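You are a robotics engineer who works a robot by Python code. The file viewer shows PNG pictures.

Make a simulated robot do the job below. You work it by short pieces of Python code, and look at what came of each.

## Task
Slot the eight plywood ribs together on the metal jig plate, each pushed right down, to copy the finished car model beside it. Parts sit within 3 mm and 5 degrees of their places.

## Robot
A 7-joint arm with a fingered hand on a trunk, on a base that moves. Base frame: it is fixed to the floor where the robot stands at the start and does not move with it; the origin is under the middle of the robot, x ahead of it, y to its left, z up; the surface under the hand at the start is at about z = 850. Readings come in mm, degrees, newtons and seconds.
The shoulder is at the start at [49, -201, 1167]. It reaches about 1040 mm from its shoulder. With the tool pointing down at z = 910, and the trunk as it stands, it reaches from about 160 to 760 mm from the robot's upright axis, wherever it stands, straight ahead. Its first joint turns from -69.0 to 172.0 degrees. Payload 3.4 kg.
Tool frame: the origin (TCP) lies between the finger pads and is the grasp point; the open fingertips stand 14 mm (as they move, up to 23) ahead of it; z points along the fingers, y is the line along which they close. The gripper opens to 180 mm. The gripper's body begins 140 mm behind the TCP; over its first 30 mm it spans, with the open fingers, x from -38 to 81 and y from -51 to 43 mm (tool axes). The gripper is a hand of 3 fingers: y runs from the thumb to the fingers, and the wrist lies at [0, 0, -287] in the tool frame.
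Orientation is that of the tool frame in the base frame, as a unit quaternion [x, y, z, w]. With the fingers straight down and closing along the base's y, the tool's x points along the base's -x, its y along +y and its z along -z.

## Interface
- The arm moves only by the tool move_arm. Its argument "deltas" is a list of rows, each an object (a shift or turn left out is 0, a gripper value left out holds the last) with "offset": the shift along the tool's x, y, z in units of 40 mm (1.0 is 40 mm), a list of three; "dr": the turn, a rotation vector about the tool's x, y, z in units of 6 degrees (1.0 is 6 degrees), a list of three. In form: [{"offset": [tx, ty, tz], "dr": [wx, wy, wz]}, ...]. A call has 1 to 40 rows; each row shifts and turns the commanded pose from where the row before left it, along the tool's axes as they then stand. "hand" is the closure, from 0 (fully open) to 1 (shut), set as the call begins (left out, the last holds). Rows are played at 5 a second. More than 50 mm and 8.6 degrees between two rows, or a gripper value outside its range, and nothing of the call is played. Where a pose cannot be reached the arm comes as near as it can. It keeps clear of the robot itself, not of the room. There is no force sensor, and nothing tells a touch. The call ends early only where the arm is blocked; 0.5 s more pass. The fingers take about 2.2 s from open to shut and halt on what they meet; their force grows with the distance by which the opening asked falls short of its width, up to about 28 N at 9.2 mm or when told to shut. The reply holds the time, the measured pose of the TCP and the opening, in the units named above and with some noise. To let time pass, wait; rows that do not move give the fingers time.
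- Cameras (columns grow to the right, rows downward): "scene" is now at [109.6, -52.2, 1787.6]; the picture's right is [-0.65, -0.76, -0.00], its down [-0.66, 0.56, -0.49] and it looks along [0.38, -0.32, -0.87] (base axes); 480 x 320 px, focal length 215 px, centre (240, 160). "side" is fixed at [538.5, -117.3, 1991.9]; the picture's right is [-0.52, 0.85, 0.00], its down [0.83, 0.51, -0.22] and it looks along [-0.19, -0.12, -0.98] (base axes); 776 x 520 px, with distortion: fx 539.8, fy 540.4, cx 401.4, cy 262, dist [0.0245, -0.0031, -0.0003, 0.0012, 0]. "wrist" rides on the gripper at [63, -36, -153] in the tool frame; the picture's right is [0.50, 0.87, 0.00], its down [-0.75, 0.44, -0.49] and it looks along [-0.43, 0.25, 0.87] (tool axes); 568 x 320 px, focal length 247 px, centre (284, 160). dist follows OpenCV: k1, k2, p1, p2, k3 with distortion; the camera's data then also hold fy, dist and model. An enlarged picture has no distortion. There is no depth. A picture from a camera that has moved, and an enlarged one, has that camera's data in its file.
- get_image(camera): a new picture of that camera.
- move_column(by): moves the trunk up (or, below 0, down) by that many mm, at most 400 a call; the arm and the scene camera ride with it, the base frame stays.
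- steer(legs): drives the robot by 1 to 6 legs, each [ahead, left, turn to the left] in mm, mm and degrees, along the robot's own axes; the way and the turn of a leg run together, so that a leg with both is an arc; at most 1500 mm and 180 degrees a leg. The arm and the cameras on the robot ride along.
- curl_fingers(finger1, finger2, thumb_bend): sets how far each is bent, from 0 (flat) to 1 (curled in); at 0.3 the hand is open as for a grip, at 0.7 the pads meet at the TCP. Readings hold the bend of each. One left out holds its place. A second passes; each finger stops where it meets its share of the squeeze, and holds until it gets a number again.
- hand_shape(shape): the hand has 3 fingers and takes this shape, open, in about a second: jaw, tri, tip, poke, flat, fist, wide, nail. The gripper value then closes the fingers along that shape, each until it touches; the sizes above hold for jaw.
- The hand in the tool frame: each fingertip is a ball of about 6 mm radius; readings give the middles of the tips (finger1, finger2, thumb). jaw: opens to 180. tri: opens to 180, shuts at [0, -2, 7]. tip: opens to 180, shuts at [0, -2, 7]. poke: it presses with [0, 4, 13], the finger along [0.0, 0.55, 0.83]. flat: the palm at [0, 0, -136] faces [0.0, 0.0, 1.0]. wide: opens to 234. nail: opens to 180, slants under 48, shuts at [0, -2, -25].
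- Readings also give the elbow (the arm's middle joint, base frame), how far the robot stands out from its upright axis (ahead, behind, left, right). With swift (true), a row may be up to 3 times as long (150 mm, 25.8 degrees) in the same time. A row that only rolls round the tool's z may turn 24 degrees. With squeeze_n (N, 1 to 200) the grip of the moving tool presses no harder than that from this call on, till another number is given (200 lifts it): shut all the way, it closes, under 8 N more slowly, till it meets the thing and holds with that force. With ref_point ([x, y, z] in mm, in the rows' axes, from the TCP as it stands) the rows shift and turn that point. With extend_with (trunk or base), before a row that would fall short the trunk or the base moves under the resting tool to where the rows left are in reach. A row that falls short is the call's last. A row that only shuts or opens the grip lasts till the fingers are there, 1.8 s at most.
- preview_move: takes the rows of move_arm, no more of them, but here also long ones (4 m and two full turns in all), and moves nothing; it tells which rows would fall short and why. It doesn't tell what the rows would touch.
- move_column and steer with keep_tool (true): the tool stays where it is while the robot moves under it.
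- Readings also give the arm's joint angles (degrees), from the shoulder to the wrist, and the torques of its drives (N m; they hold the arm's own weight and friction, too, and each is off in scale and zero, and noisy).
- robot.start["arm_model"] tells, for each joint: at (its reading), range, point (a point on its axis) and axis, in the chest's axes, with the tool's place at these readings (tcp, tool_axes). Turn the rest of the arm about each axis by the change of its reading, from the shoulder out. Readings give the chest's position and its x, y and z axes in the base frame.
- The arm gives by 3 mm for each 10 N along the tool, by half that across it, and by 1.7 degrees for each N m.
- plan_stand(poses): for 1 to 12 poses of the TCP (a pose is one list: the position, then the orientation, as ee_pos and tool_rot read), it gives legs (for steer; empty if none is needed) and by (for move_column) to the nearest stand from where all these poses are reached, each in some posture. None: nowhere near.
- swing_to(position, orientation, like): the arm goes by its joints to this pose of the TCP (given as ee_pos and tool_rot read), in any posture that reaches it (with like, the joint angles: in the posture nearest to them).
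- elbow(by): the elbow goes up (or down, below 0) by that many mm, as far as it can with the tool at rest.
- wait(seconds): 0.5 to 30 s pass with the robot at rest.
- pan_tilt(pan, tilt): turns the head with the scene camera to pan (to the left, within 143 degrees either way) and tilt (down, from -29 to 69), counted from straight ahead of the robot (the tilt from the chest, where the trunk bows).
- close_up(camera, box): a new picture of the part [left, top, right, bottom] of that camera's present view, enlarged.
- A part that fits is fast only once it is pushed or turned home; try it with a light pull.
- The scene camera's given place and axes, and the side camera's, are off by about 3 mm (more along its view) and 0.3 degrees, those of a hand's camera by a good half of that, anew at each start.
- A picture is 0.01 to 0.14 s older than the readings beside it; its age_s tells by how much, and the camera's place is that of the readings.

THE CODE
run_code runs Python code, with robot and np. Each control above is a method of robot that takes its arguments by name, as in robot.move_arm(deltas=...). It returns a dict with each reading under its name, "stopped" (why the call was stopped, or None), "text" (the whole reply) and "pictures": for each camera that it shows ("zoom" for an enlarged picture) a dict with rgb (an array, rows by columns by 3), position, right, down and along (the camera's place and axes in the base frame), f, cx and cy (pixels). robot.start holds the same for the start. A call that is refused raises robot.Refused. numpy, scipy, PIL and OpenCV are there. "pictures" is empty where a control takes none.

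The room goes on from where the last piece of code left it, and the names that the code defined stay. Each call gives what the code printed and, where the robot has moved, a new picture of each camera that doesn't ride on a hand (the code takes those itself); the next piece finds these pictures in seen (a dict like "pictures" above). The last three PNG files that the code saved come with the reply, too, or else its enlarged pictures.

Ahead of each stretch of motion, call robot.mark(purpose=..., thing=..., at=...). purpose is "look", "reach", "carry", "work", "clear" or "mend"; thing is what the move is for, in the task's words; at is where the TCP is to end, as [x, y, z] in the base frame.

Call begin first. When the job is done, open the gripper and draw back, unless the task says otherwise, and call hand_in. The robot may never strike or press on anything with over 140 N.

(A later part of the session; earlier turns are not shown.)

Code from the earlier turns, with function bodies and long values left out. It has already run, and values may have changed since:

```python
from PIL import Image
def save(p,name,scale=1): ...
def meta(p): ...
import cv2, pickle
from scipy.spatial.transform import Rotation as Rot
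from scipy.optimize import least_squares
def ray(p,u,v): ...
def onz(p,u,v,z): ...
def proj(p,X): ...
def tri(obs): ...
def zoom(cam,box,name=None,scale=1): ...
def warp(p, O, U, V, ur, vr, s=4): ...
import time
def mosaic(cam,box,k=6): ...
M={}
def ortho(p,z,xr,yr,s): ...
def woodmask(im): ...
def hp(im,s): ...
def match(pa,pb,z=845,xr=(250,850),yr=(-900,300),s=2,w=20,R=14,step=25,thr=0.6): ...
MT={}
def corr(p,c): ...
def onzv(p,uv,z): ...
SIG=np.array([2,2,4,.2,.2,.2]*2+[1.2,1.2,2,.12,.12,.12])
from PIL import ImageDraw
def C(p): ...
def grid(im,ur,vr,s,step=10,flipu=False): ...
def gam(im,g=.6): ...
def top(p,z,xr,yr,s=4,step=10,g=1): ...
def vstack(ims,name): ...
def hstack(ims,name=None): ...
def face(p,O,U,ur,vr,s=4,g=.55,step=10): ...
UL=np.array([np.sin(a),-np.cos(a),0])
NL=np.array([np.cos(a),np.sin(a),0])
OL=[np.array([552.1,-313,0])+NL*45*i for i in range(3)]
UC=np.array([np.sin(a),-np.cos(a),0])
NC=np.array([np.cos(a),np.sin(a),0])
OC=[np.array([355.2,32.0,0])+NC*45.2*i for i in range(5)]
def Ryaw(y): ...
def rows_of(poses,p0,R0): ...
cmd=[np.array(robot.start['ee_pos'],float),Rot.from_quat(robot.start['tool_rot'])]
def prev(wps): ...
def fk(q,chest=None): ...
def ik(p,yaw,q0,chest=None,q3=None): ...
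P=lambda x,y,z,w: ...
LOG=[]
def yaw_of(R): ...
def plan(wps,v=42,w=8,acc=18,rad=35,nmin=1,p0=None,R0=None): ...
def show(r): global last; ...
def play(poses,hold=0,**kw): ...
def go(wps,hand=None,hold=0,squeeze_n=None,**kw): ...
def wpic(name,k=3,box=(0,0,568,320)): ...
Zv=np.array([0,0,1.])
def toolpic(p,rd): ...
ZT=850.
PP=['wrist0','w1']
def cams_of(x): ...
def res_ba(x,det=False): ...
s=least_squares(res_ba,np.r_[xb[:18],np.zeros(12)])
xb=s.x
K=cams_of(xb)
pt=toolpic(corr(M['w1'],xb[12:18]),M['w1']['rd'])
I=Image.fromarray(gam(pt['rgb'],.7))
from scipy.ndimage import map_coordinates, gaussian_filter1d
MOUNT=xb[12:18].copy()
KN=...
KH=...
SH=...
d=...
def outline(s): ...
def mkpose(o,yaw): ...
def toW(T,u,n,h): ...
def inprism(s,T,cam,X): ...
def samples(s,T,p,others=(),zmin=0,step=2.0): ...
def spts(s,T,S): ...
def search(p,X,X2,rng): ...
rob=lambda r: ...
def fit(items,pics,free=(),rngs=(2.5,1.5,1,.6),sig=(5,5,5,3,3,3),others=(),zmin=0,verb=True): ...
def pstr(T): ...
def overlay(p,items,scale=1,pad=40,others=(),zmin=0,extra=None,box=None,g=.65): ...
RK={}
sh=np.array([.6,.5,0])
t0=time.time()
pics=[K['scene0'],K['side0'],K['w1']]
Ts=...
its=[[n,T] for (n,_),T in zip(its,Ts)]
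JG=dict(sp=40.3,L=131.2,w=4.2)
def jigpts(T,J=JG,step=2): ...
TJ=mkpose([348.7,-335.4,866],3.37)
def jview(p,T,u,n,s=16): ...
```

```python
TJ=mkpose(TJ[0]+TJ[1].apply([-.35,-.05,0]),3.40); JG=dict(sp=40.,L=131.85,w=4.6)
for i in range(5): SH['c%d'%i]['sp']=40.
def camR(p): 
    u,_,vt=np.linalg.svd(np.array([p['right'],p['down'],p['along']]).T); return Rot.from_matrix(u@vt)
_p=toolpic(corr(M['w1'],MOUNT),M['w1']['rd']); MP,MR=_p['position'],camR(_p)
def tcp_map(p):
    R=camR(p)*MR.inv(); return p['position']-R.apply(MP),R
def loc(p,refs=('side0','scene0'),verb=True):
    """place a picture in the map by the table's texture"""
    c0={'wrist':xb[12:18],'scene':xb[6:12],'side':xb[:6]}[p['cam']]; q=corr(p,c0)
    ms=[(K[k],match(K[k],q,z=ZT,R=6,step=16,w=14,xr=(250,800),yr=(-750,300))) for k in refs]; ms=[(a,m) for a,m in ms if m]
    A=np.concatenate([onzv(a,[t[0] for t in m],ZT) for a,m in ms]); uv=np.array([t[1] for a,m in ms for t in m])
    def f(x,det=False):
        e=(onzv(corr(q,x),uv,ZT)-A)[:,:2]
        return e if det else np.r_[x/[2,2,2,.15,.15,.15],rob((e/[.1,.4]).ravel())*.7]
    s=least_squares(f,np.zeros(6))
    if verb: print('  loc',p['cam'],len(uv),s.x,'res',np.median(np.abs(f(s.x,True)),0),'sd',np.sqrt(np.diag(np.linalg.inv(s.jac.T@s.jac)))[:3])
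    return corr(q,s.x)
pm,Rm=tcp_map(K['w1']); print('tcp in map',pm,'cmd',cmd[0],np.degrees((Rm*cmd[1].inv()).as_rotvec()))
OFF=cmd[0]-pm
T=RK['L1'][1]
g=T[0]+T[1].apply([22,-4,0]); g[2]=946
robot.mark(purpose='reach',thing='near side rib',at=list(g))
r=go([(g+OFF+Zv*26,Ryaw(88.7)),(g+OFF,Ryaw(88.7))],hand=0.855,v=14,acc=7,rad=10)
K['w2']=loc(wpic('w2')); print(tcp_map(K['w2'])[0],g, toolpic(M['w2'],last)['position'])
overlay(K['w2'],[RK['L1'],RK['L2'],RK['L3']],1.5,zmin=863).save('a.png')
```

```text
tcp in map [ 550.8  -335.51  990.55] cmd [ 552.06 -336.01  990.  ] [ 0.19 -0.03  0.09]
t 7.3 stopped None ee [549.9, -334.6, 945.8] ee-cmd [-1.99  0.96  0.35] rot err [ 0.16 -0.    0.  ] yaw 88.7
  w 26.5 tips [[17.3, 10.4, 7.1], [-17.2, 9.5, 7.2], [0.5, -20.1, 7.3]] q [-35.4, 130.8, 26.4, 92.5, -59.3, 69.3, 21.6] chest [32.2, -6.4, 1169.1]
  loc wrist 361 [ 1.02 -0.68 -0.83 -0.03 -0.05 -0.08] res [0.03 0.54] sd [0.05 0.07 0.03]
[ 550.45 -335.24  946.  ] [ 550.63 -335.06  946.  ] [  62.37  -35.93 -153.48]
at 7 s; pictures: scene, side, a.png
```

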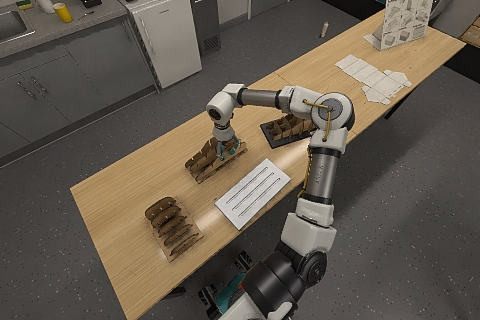

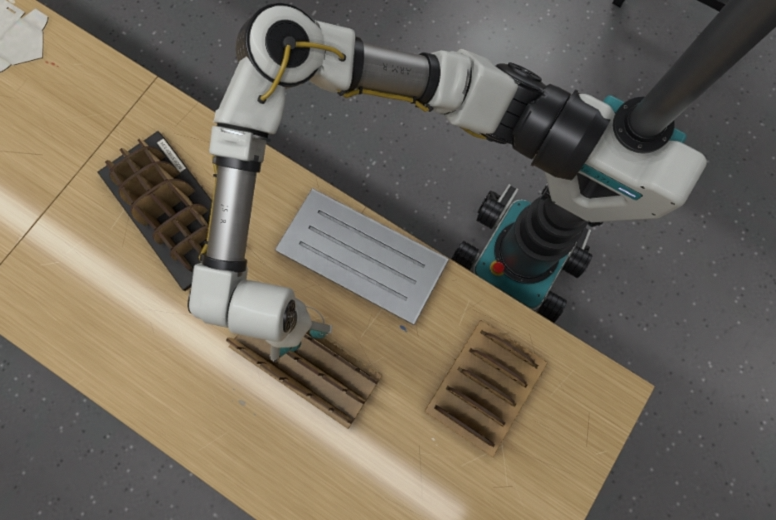

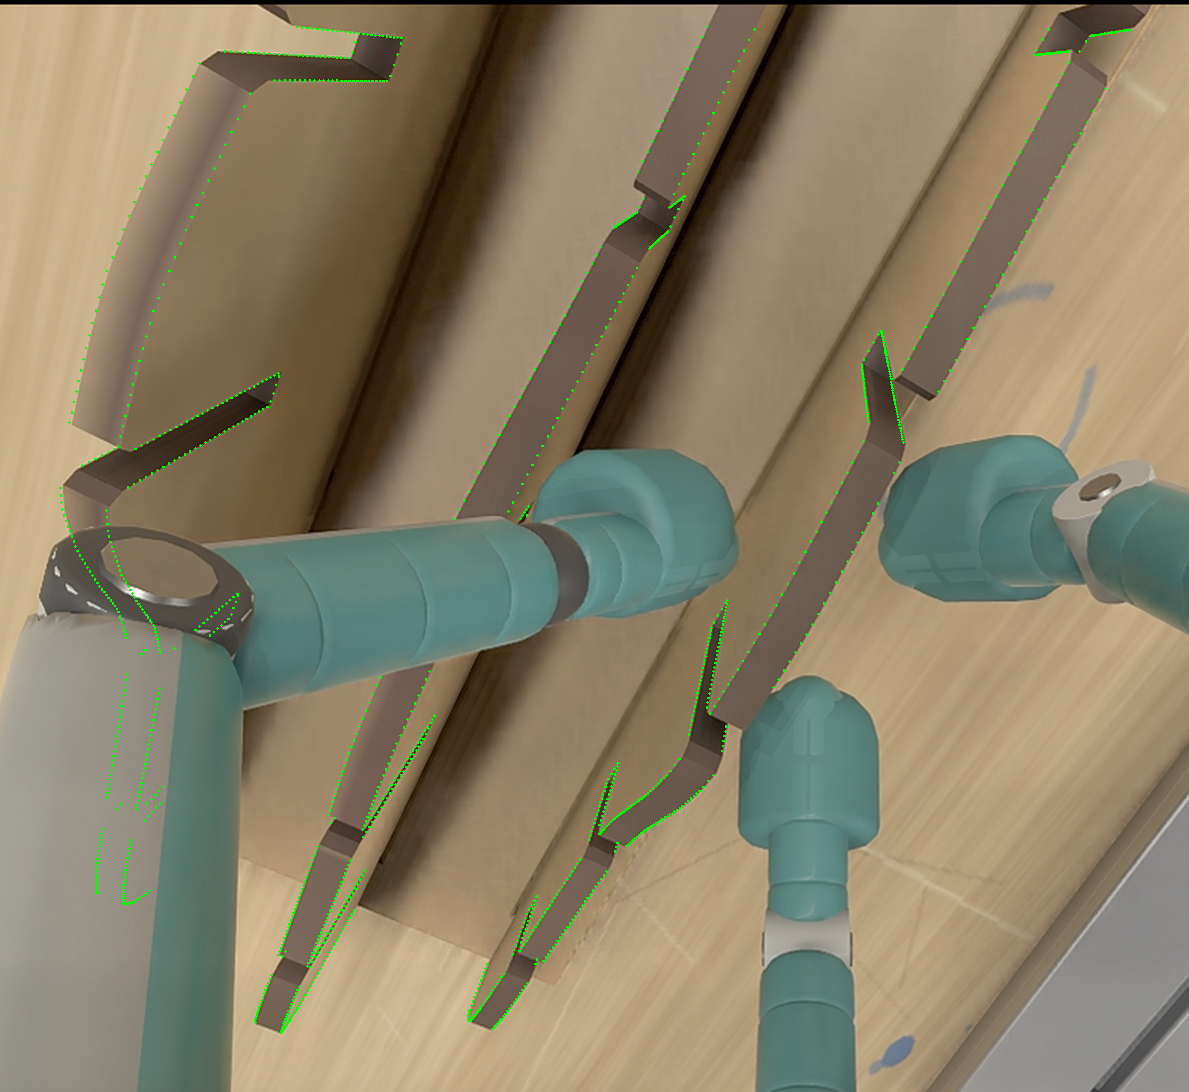

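```python
r=play([],hold=1,hand=1.0)
K['w3']=loc(wpic('w3')); 
T,=fit([RK['L1']],[K['w3']],zmin=863,others=[RK['L2']]); print(pstr(T)); print(pstr(RK['L1'][1]))
def intool(T,p):
    pm,Rm=tcp_map(p); return [Rm.inv().apply(T[0]-pm),Rm.inv()*T[1]]
H=intool(T,K['w3']); print(tcp_map(K['w3'])[0],H[0],H[1].as_euler('xyz',degrees=True))
overlay(K['w3'],[['side',T]],1.5,zmin=863,pad=150).save('a.png')
```

```text
t 8.7 stopped None ee [550.0, -334.7, 945.4] ee-cmd [-1.89  0.86 -0.05] rot err [ 0.16 -0.    0.  ] yaw 88.7
  w 7.8 tips [[2.5, 5.0, 4.7], [-5.6, 4.2, 5.2], [-0.2, -8.8, 6.1]] q [-35.4, 130.8, 26.4, 92.5, -59.3, 69.2, 21.6] chest [32.3, -6.5, 1169.1]
  loc wrist 415 [ 1.04 -0.65 -0.82 -0.03 -0.06 -0.07] res [0.03 0.36] sd [0.04 0.06 0.03]
  fit [(0, 0, 378, 379, 0.03)]
  sd [0.09 0.08 0.17 0.08 0.08 0.02]
[ 554.95 -313.38  862.46] yaw -1.42 pitch -0.53 roll 0.54
[ 555.12 -313.15  861.6 ] yaw -1.28 pitch -0.26 roll -0.04
[ 550.55 -335.35  945.54] [-21.76  -3.9   83.16] [-179.48    0.74    0.15]
at 9 s; pictures: scene, side, a.png
```

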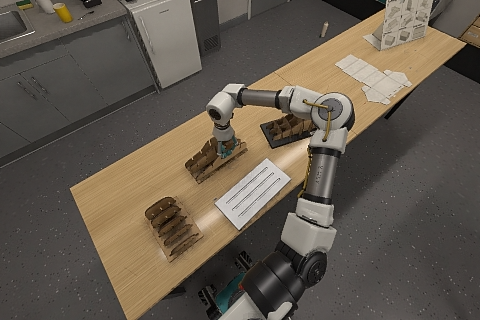

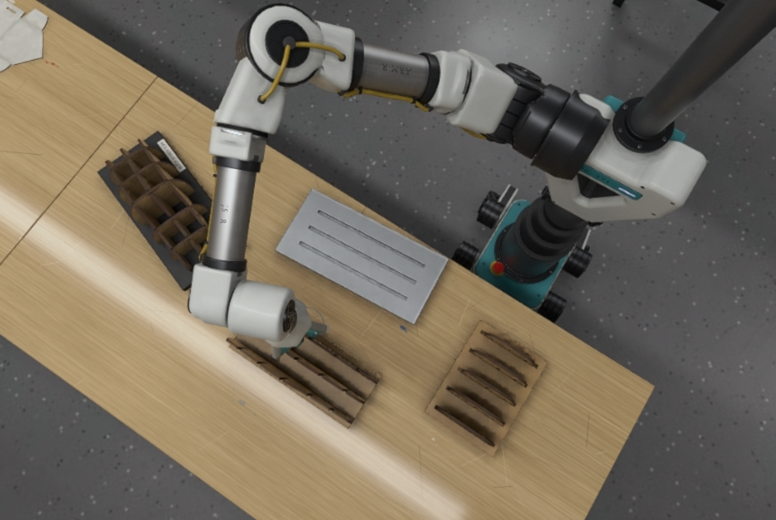

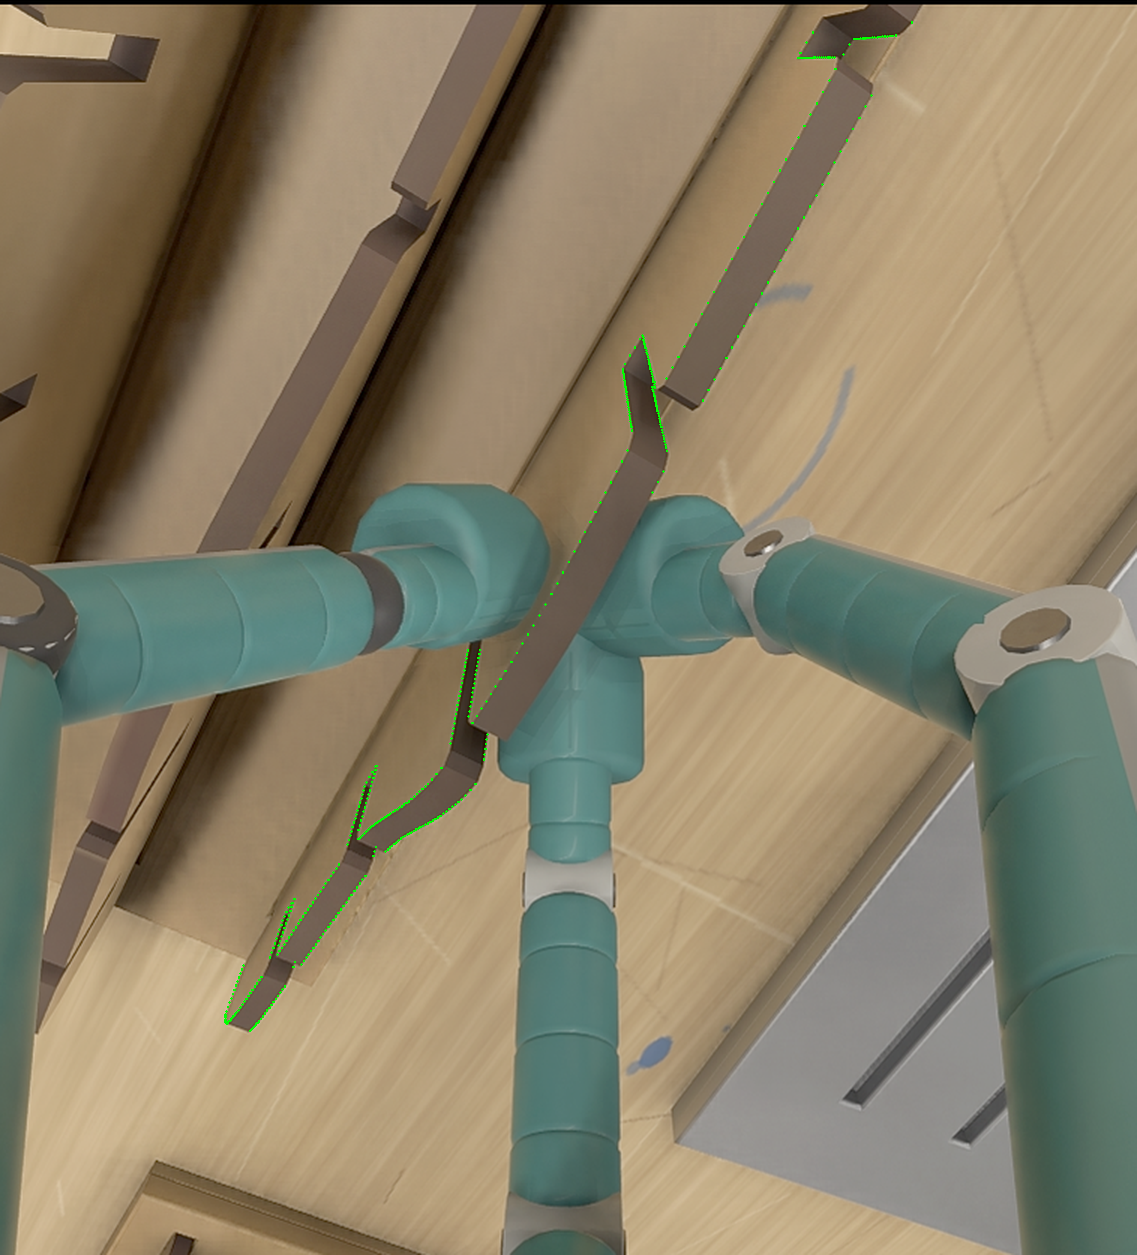

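```python
def target_L(n,flip=False): return [TJ[0]+TJ[1].apply([0,n,0]),TJ[1]]
def tool_for(Tt,H):
    R=Tt[1]*H[1].inv(); return Tt[0]-R.apply(H[0]),R
def held(H,p):
    pm,Rm=tcp_map(p); return [pm+Rm.apply(H[0]),Rm*H[1]]
robot.mark(purpose='carry',thing='near side rib',at=list(tool_for(target_L(-40),H)[0]))
r=go([(cmd[0]+Zv*40,cmd[1])],v=14,acc=4)
K['w4']=loc(wpic('w4'))
T,=fit([['side',held(H,K['w4'])]],[K['w4']],rngs=(4,2.5,1.5,1,.6)); print(pstr(T))
H=intool(T,K['w4']); print(tcp_map(K['w4'])[0],H[0],H[1].as_euler('xyz',degrees=True))
overlay(K['w4'],[['side',T]],1.5,pad=100).save('a.png')
K['s4']=loc(mosaic('scene',[170,110,300,215]))
overlay(K['s4'],[['side',T]],2.5,pad=60).save('b.png')
```

```text
t 10.5 stopped None ee [549.3, -335.4, 985.1] ee-cmd [-2.59  0.16 -0.35] rot err [ 0.16 -0.    0.  ] yaw 88.7
  w 7.9 tips [[2.5, 5.0, 4.7], [-4.7, 4.1, 5.2], [0.2, -7.7, 5.5]] q [-32.1, 131.0, 27.5, 91.3, -57.8, 73.8, 20.8] chest [32.2, -6.5, 1168.9]
  loc wrist 371 [ 0.29 -0.58 -0.78 -0.11 -0.06 -0.07] res [0.03 0.31] sd [0.05 0.07 0.03]
  fit [(0, 0, 486, 488, 0.05)]
  sd [0.08 0.04 0.14 0.04 0.07 0.02]
[ 555.9  -313.75  903.22] yaw -2.43 pitch -0.85 roll 1.75
[ 549.98 -335.12  985.89] [-21.23  -5.42  82.74] [-178.27    1.03    1.17]
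  loc scene 610 [ 0.57  0.15  0.19  0.01 -0.03  0.01] res [0.03 0.28] sd [0.23 0.35 0.16]
at 11 s; pictures: scene, side, a.png, b.png
```

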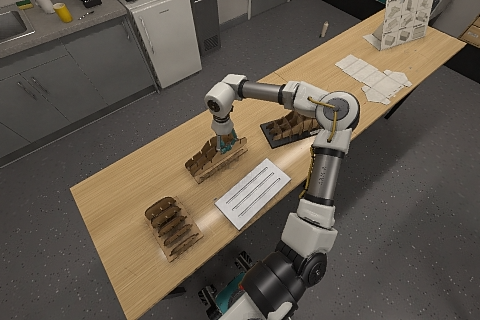

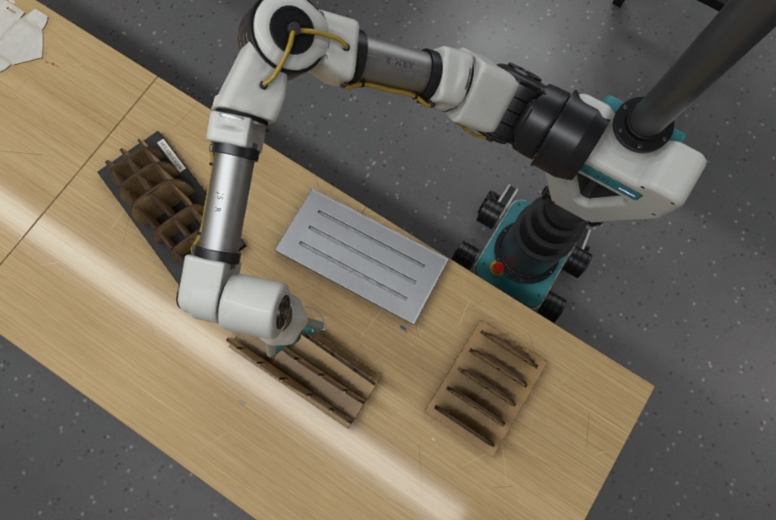

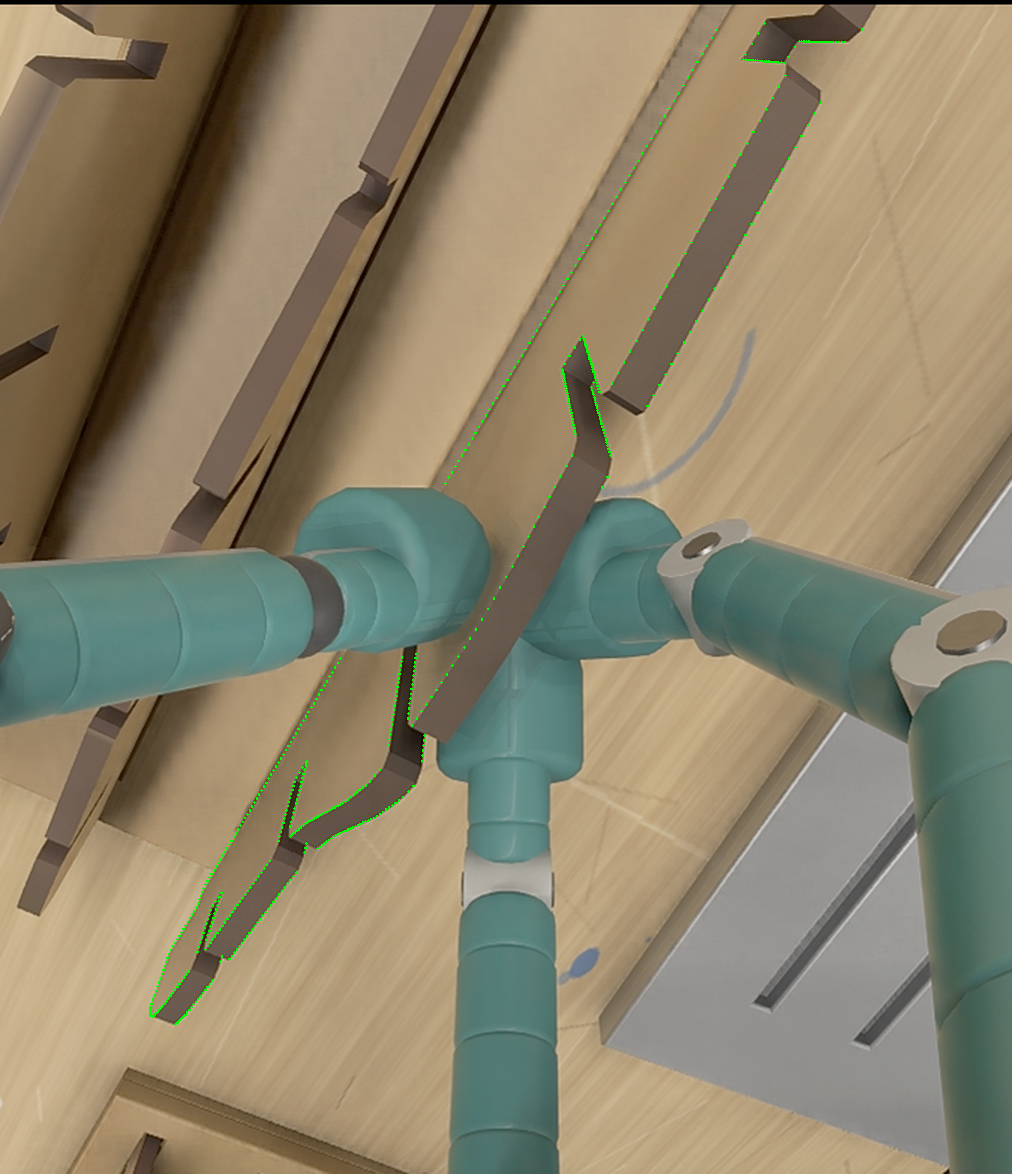

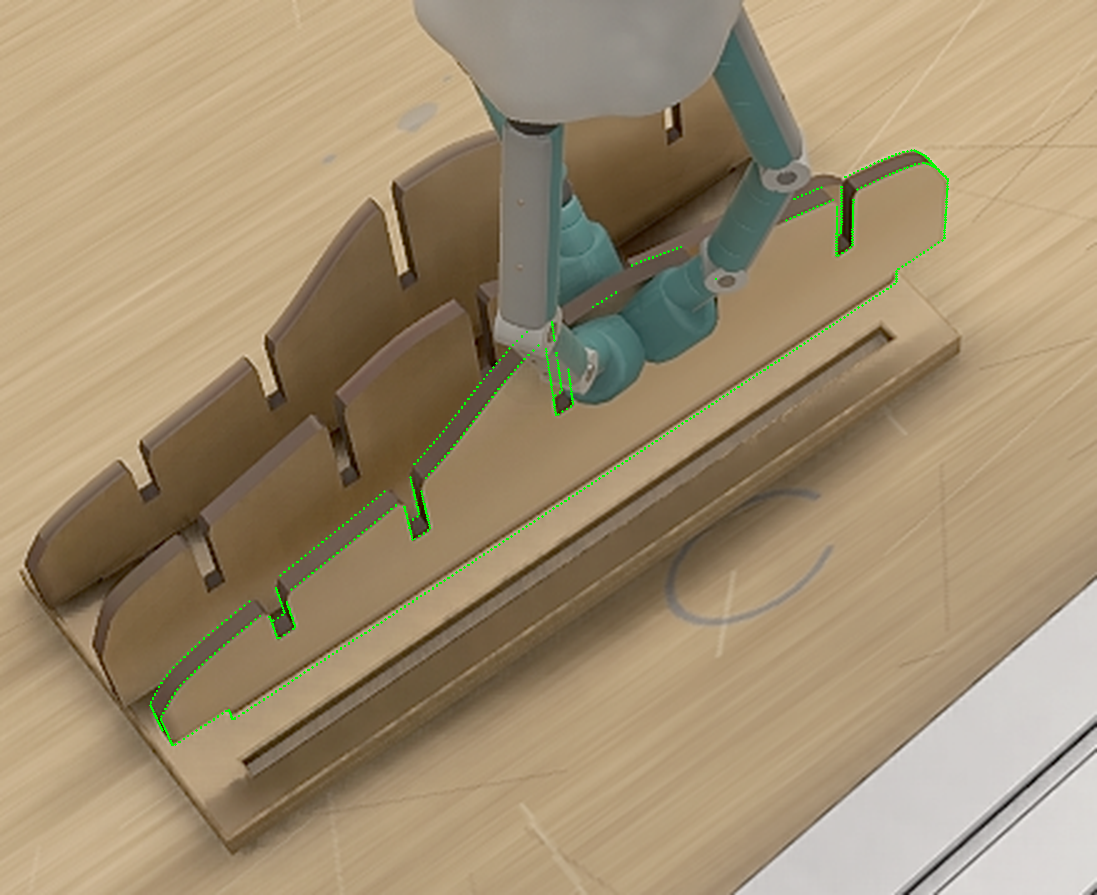

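```python
T,=fit([['side',T]],[K['w4'],K['s4']],rngs=(1.5,1,.6),free=[('side','tab',1.5),('side','tl',.5)]); print(pstr(T),SH['side']['tab'],SH['side']['tl'])
SH['mid'].update(tab=SH['side']['tab'],tl=SH['side']['tl'])
H=intool(T,K['w4'])
def to_cmd(pm,Rm,p):
    """command that brings the tool to the map pose, going by picture p taken at the present command"""
    p0,R0=tcp_map(p); return cmd[0]+(pm-p0),Rm*R0.inv()*cmd[1]
Tt=target_L(-40)
pm,Rm=tool_for([Tt[0]+Zv*16,Tt[1]],H); pc,Rc=to_cmd(pm,Rm,K['w4']); print(pc)
r=go([(pc+Zv*18,Rc),(pc,Rc)],v=36,acc=9,rad=18,hold=1)
def observe(name,shape,H,others=(),scene=True,box=None,rngs=(3,2,1.2,.6),zmin=0):
    global T
    K[name]=loc(wpic(name)); pics=[K[name]]; T0=held(H,K[name])
    T,=fit([[shape,T0]],pics,rngs=rngs,others=others,zmin=zmin); print(' wrist',pstr(T))
    if scene:
        K[name+'s']=loc(mosaic('scene',box or [195,140,310,240])); pics.append(K[name+'s'])
        T,=fit([[shape,T]],pics,rngs=(1,.6),others=others,zmin=zmin); print(' both ',pstr(T))
    H2=intool(T,K[name]); print(' in hand',H2[0],H2[1].as_euler('xyz',degrees=True),'tcp',tcp_map(K[name])[0],'cmd',cmd[0])
    return T,H2
def err(T,Tt): 
    e=Tt[1].inv().apply(T[0]-Tt[0]); a=np.degrees((Tt[1].inv()*T[1]).as_rotvec()); print(' off target (u,n,h)',e,'turn about (u,n,h)',a); return e,a
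T,H=observe('w5','side',H); err(T,Tt)
JP=jigpts(TJ,JG)[0]
overlay(K['w5'],[['side',T]],1.5,pad=150,extra=JP).save('a.png'); overlay(K['w5s'],[['side',T]],2.5,pad=60,extra=JP).save('b.png')
```

```text
fit [(0, 0, 479, 485, 0.04), (0, 1, 545, 570, 0.11)]
  sd [0.04 0.03 0.07 0.03 0.04 0.01]
[ 556.07 -313.69  903.04] yaw -2.41 pitch -0.77 roll 1.93 5.970367417688321 130.00293232489608
[ 309.56 -360.74  964.24]
t 14.1 stopped None ee [307.8, -361.2, 966.7] ee-cmd [-1.76 -0.46  2.46] rot err [-0.    0.08 -0.04] yaw 94.44
  w 7.9 tips [[2.5, 5.0, 4.7], [-4.7, 4.1, 5.2], [0.2, -7.7, 5.5]] q [3.2, 81.1, 23.4, 128.2, -82.3, 113.3, 33.6] chest [30.8, -6.2, 1168.1]
  loc wrist 198 [ 0.39 -1.67 -1.2  -0.07  0.04 -0.02] res [0.03 0.15] sd [0.13 0.12 0.1 ]
  fit [(0, 0, 481, 483, 0.04)]
  sd [0.08 0.04 0.14 0.04 0.07 0.02]
 wrist [ 310.05 -339.8   883.07] yaw 3.01 pitch -0.52 roll 0.26
  loc scene 271 [ 0.02 -0.7  -0.16 -0.04 -0.   -0.01] res [0.02 0.15] sd [0.46 0.75 0.16]
  fit [(0, 0, 482, 483, 0.04), (0, 1, 438, 486, 0.1)]
  sd [0.06 0.03 0.09 0.03 0.05 0.01]
 both  [ 310.03 -339.78  882.9 ] yaw 3.01 pitch -0.51 roll 0.28
 in hand [-20.69  -6.05  83.  ] [-177.69    1.3     1.53] tcp [ 308.62 -361.87  965.75] cmd [ 309.56 -360.74  964.24]
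 off target (u,n,h) [ 2.43  1.19 16.9 ] turn about (u,n,h) [ 0.28 -0.51 -0.39]
at 14 s; pictures: scene, side, a.png, b.png
```

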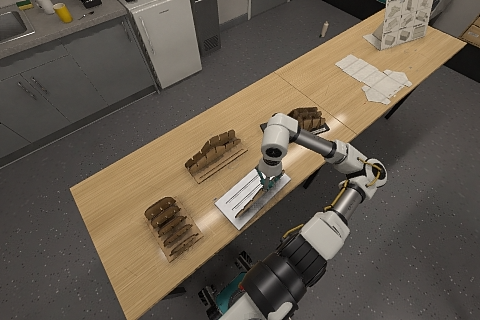

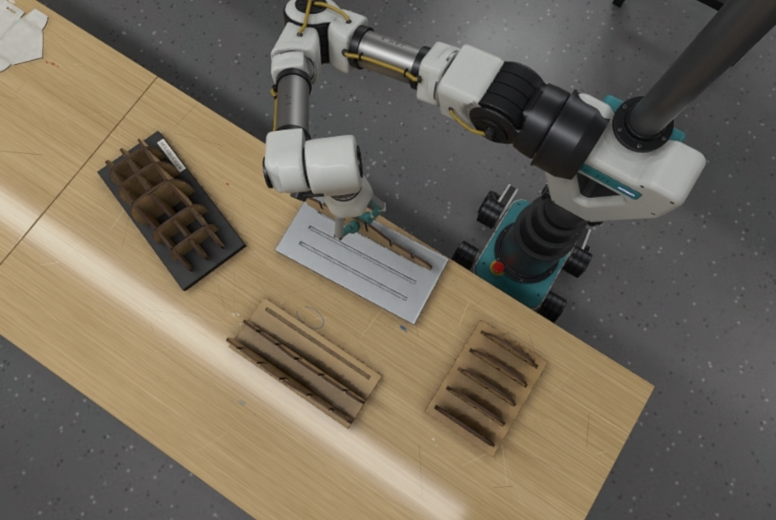

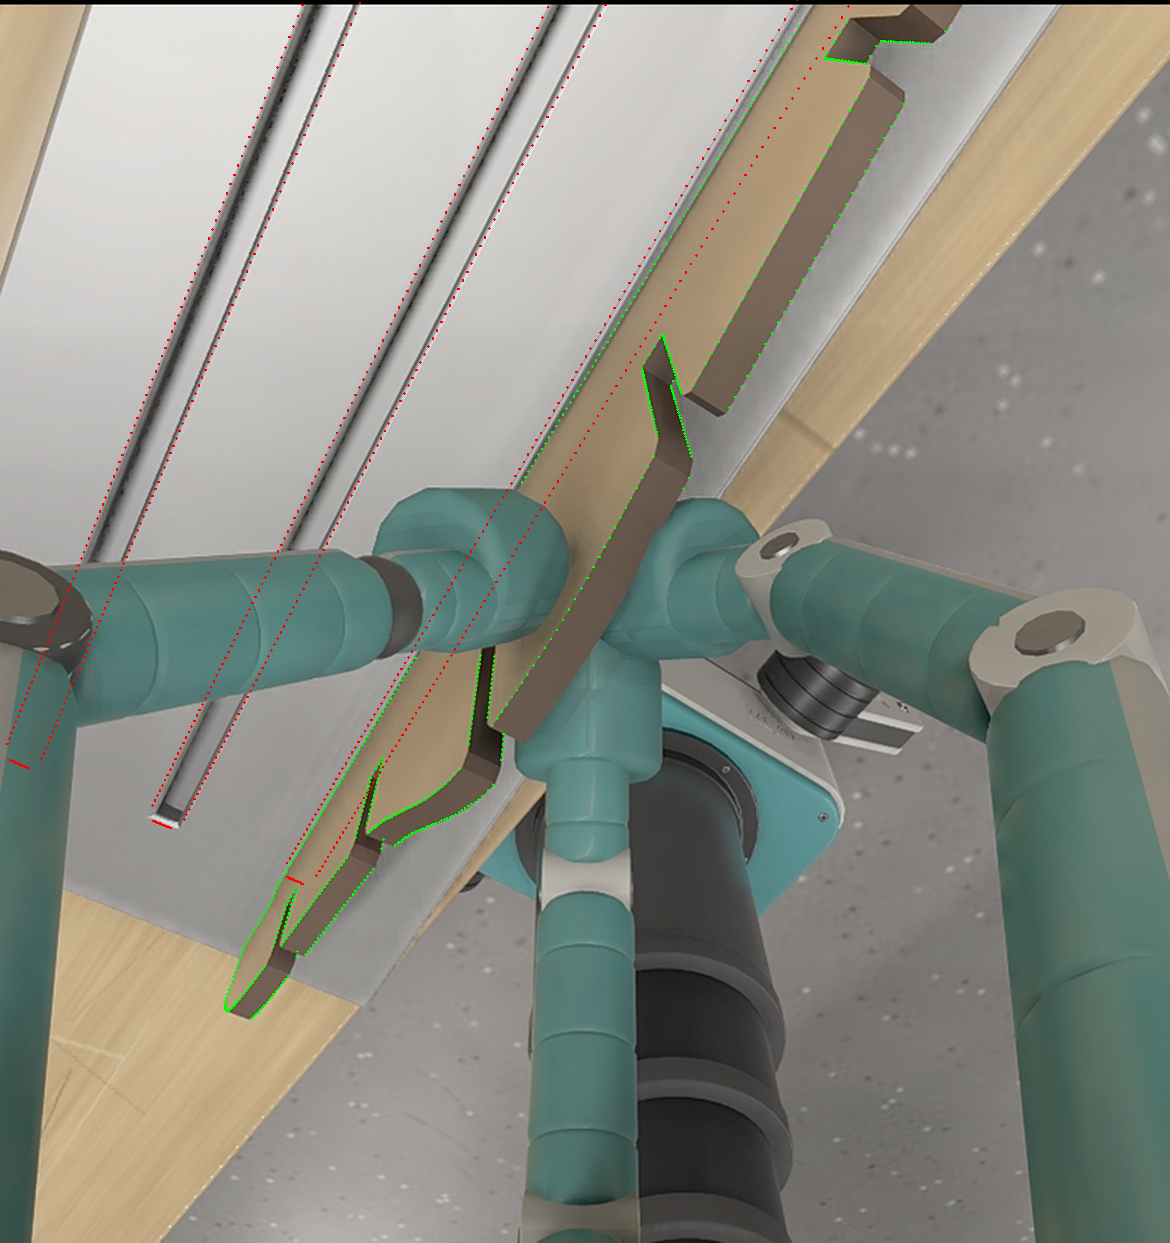

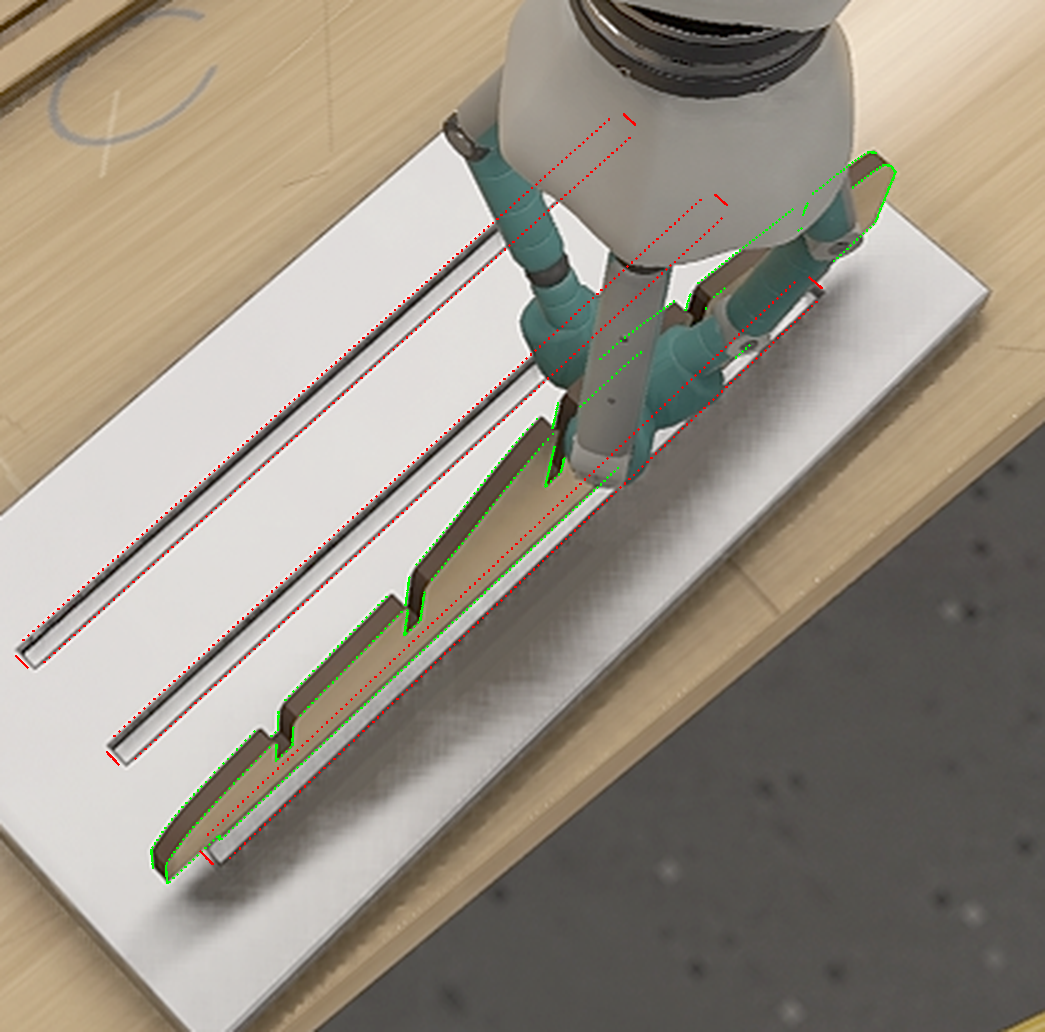

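```python
def aim(Tt,h,H,p):
    return to_cmd(*tool_for([Tt[0]+Zv*h,Tt[1]],H),p)
r=go([aim(Tt,8.5,H,K['w5'])],v=5,acc=3,hold=1)
T,H=observe('w6','side',H,scene=False); err(T,Tt)
overlay(K['w6'],[['side',T]],1.5,pad=100,extra=JP).save('a.png')
```

```text
t 15.4 stopped None ee [306.4, -357.9, 957.4] ee-cmd [-2.43  1.21  1.75] rot err [-0.1   0.19  0.05] yaw 94.92
  w 7.9 tips [[2.5, 5.0, 4.7], [-4.7, 4.1, 5.2], [0.2, -7.7, 5.5]] q [-5.8, 82.7, 29.3, 128.5, -82.3, 110.0, 32.5] chest [30.6, -6.9, 1168.7]
  loc wrist 158 [ 0.48 -0.35 -0.35 -0.04 -0.03 -0.11] res [0.03 0.17] sd [0.14 0.14 0.1 ]
  fit [(0, 0, 482, 482, 0.04)]
  sd [0.08 0.04 0.14 0.04 0.07 0.02]
 wrist [ 308.19 -337.06  874.41] yaw 3.49 pitch -0.18 roll -0.19
 in hand [-20.63  -6.07  82.83] [-177.72    1.34    1.56] tcp [ 307.61 -359.6   956.96] cmd [ 308.83 -359.11  955.65]
 off target (u,n,h) [-0.4  -0.49  8.41] turn about (u,n,h) [-0.19 -0.18  0.09]
at 15 s; pictures: scene, side, a.png
```

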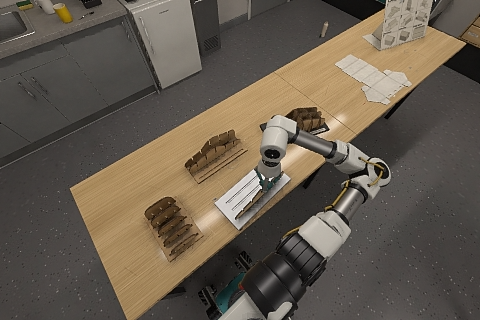

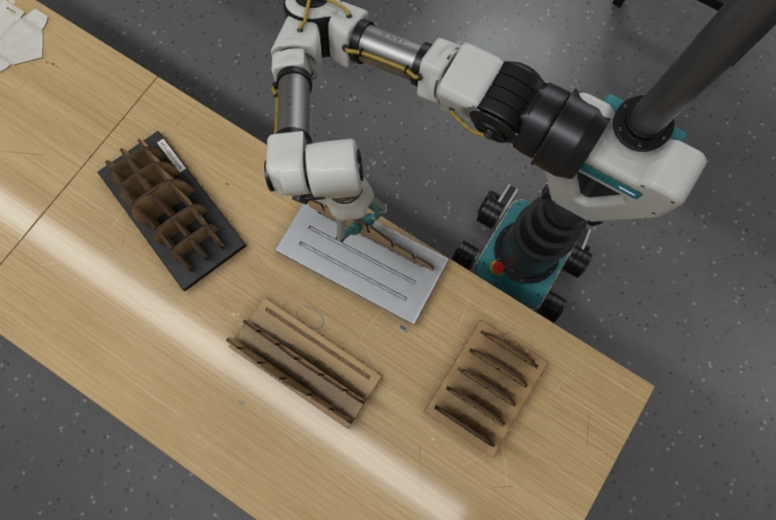

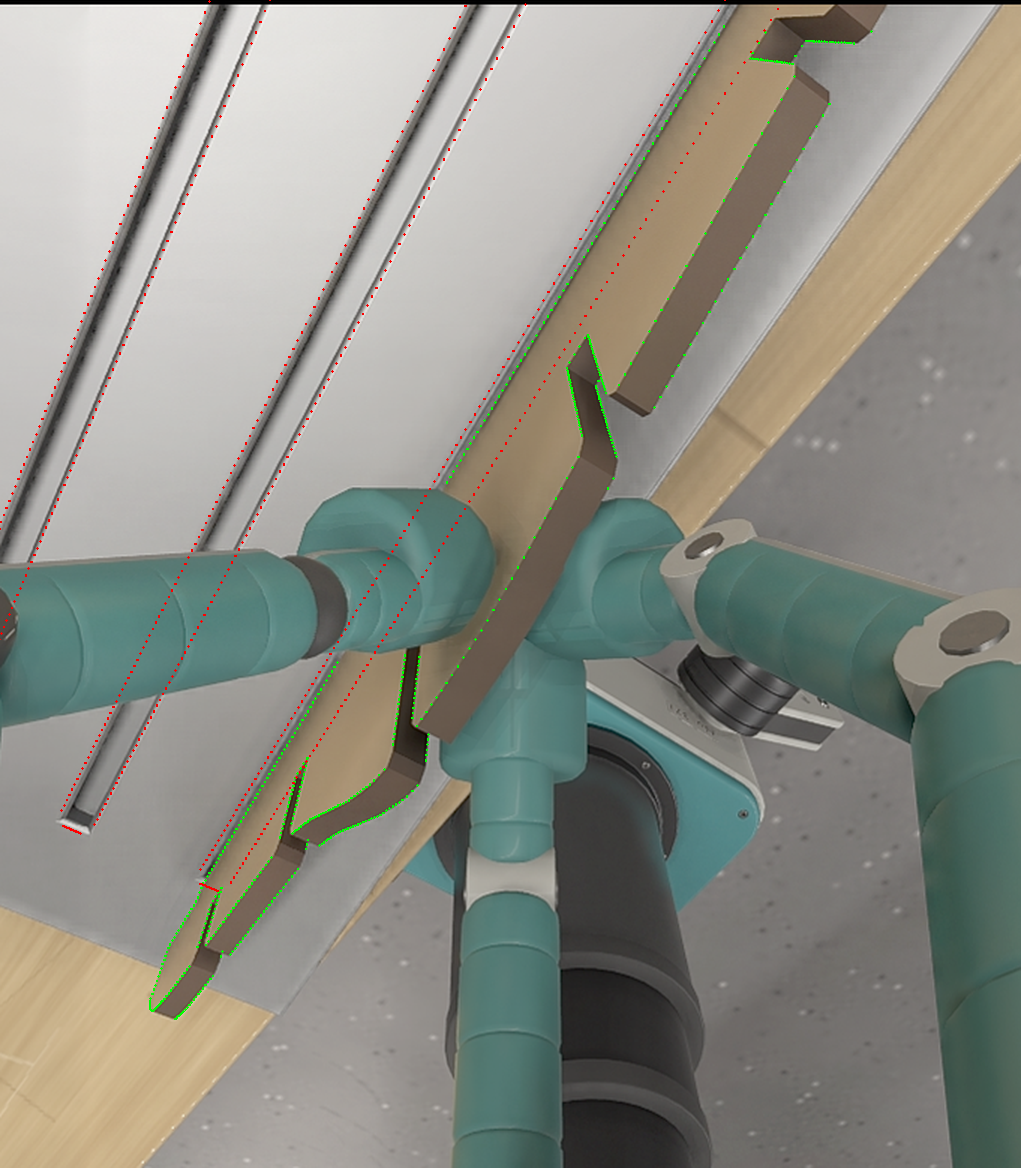

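```python
robot.mark(purpose='work',thing='near side rib',at=list(tool_for(Tt,H)[0]))
r=go([aim(Tt,6,H,K['w6']),aim(Tt,-2,H,K['w6'])],v=2.5,acc=2,rad=1,hold=1)
print(r['joint torques'],LOG[-2]['joint torques'])
T,H=observe('w7','side',H,scene=True,zmin=867); err(T,Tt)
overlay(K['w7'],[['side',T]],1.5,pad=100,extra=JP,zmin=866).save('a.png');overlay(K['w7s'],[['side',T]],2.5,pad=60,zmin=866).save('b.png')
```

```text
t 17.1 stopped None ee [306.1, -359.7, 950.5] ee-cmd [-2.95  0.05  5.33] rot err [0.21 0.07 0.05] yaw 94.84
  w 8.4 tips [[2.5, 5.0, 4.7], [-4.7, 4.1, 5.2], [0.2, -7.7, 5.5]] q [-6.1, 80.9, 29.3, 128.5, -83.7, 110.3, 31.8] chest [30.0, -6.4, 1169.5]
[5.49, 14.78, 6.7, -0.55, 0.5, -0.52, -0.14] [7.42, 17.52, 9.41, -1.82, 0.89, -0.18, -0.22]
  loc wrist 147 [ 0.32 -0.52 -0.46 -0.04  0.06 -0.04] res [0.03 0.21] sd [0.14 0.28 0.14]
  fit [(0, 0, 387, 387, 0.04)]
  sd [0.08 0.08 0.15 0.08 0.07 0.02]
 wrist [ 308.79 -336.78  868.3 ] yaw 3.43 pitch 0.67 roll 0.06
  loc scene 268 [-0.11 -0.69 -0.12 -0.03  0.   -0.01] res [0.03 0.16] sd [0.45 0.76 0.16]
  fit [(0, 0, 387, 388, 0.04), (0, 1, 344, 387, 0.12)]
  sd [0.06 0.06 0.1  0.06 0.06 0.02]
 both  [ 308.79 -336.77  868.13] yaw 3.45 pitch 0.68 roll 0.11
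 in hand [-21.18  -5.77  82.18] [-177.72    0.85    1.58] tcp [ 308.12 -360.37  949.84] cmd [ 309.05 -359.75  945.17]
 off target (u,n,h) [-0.65  0.13  2.13] turn about (u,n,h) [0.11 0.68 0.05]
at 17 s; pictures: scene, side, a.png, b.png
```

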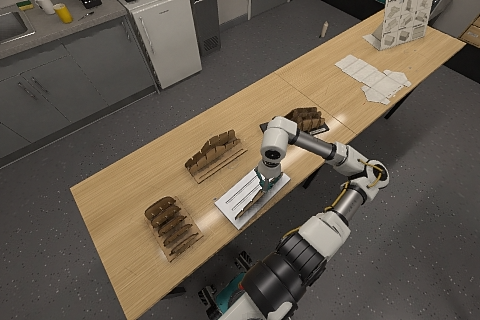

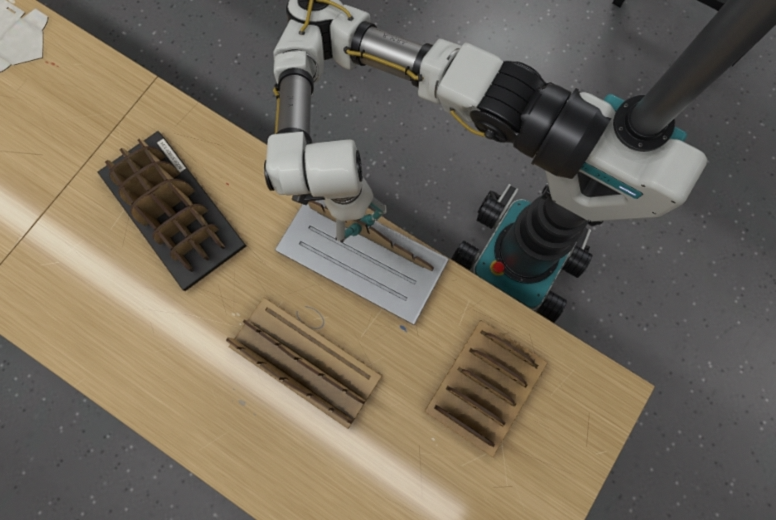

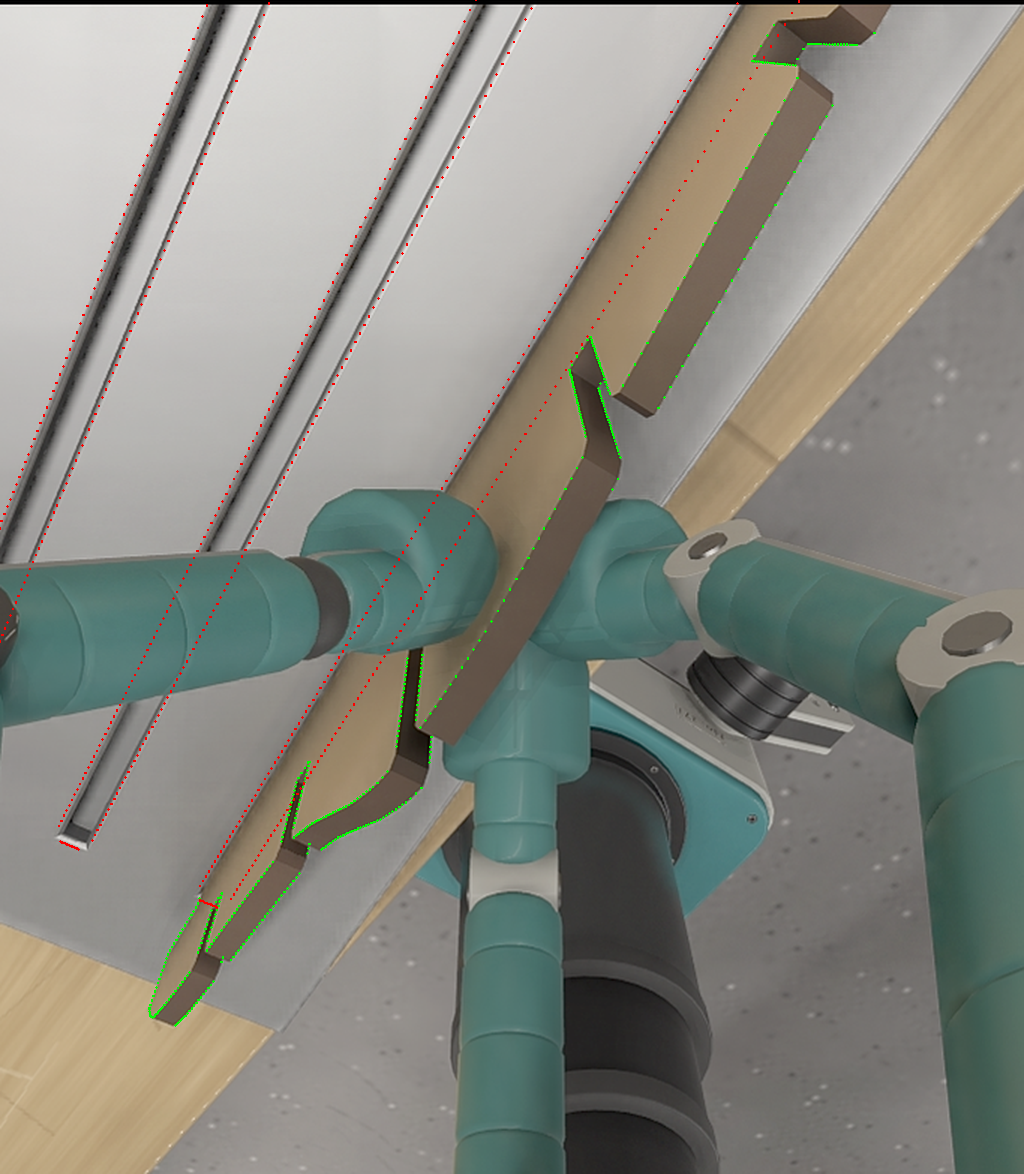

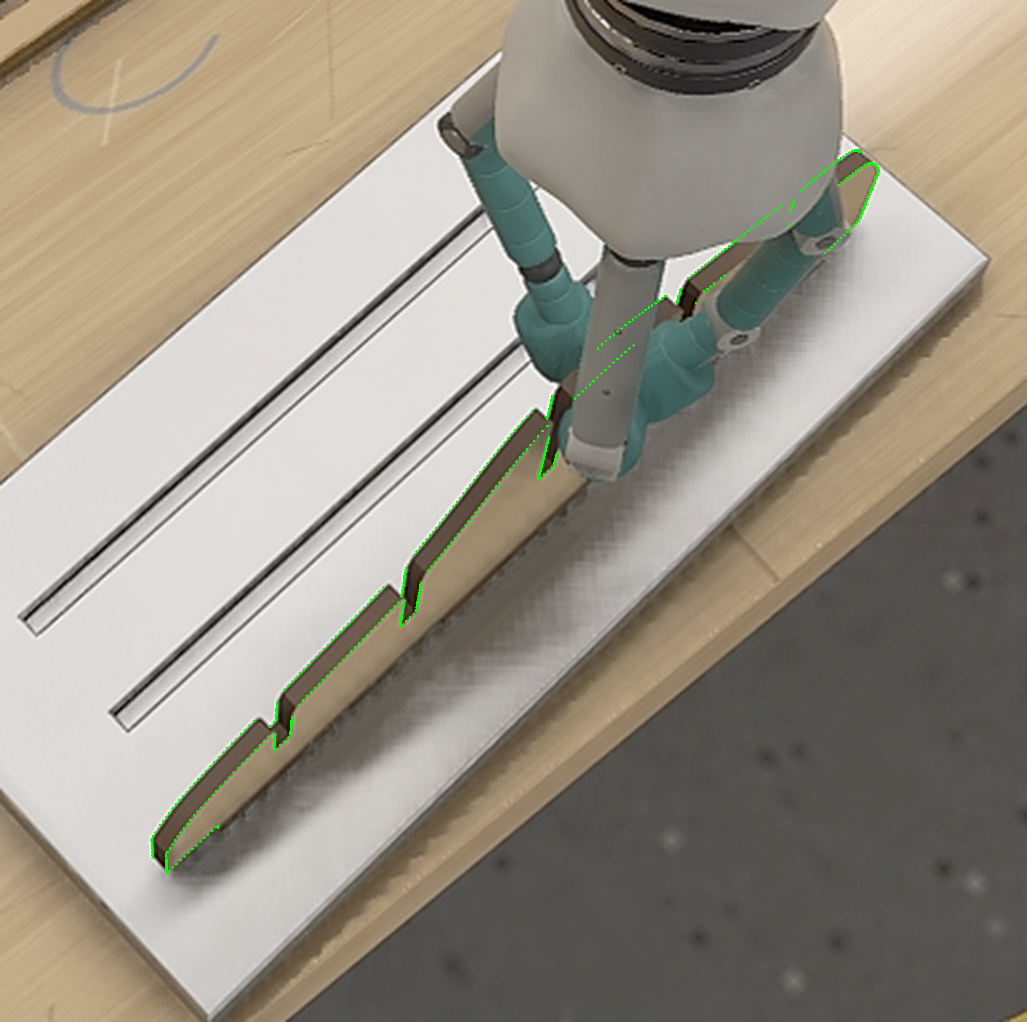

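```python
UJ=TJ[1].apply([1,0,0]);NJ=TJ[1].apply([0,1,0])
c0,R0=cmd[0].copy(),cmd[1]
r=play([(c0+Zv*2+UJ*.5,R0),(c0+Zv*3+UJ*1.1,R0),(c0+Zv*2+UJ*1.2,R0),(c0+Zv*.5+UJ*1.1,R0),(c0-Zv*.5+UJ*1.0,R0)],hold=1)
print(r['joint torques'])
T,H=observe('w8','side',H,scene=True,zmin=867); err(T,Tt)
```

```text
t 18.4 stopped None ee [307.4, -360.9, 949.3] ee-cmd [-1.71 -0.16  4.63] rot err [0.13 0.15 0.05] yaw 94.84
  w 8.5 tips [[2.5, 5.0, 4.7], [-4.7, 4.1, 5.2], [0.2, -7.7, 5.5]] q [-6.1, 80.6, 29.4, 128.5, -83.9, 110.6, 31.7] chest [30.0, -6.4, 1169.5]
[5.5, 14.85, 6.72, -0.44, 0.63, -0.58, -0.15]
  loc wrist 156 [-0.19 -1.83 -0.82 -0.12  0.04 -0.15] res [0.03 0.16] sd [0.14 0.17 0.11]
  fit [(0, 0, 385, 386, 0.04)]
  sd [0.08 0.08 0.14 0.08 0.07 0.02]
 wrist [ 308.86 -337.77  867.7 ] yaw 3.44 pitch 0.49 roll 0.46
  loc scene 266 [-0.08 -0.62 -0.13 -0.03  0.   -0.01] res [0.02 0.15] sd [0.47 0.76 0.16]
  fit [(0, 0, 386, 386, 0.04), (0, 1, 341, 386, 0.13)]
  sd [0.06 0.06 0.1  0.06 0.05 0.02]
 both  [ 308.86 -337.74  867.49] yaw 3.45 pitch 0.51 roll 0.52
 in hand [-20.86  -6.25  82.19] [-177.34    1.04    1.56] tcp [ 307.65 -361.08  949.24] cmd [ 309.11 -360.74  944.67]
 off target (u,n,h) [0.32 0.14 1.49] turn about (u,n,h) [0.52 0.51 0.05]
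at 18 s; pictures: scene, side, 292_zoom.png, 293_zoom.png, 294_zoom.png
```

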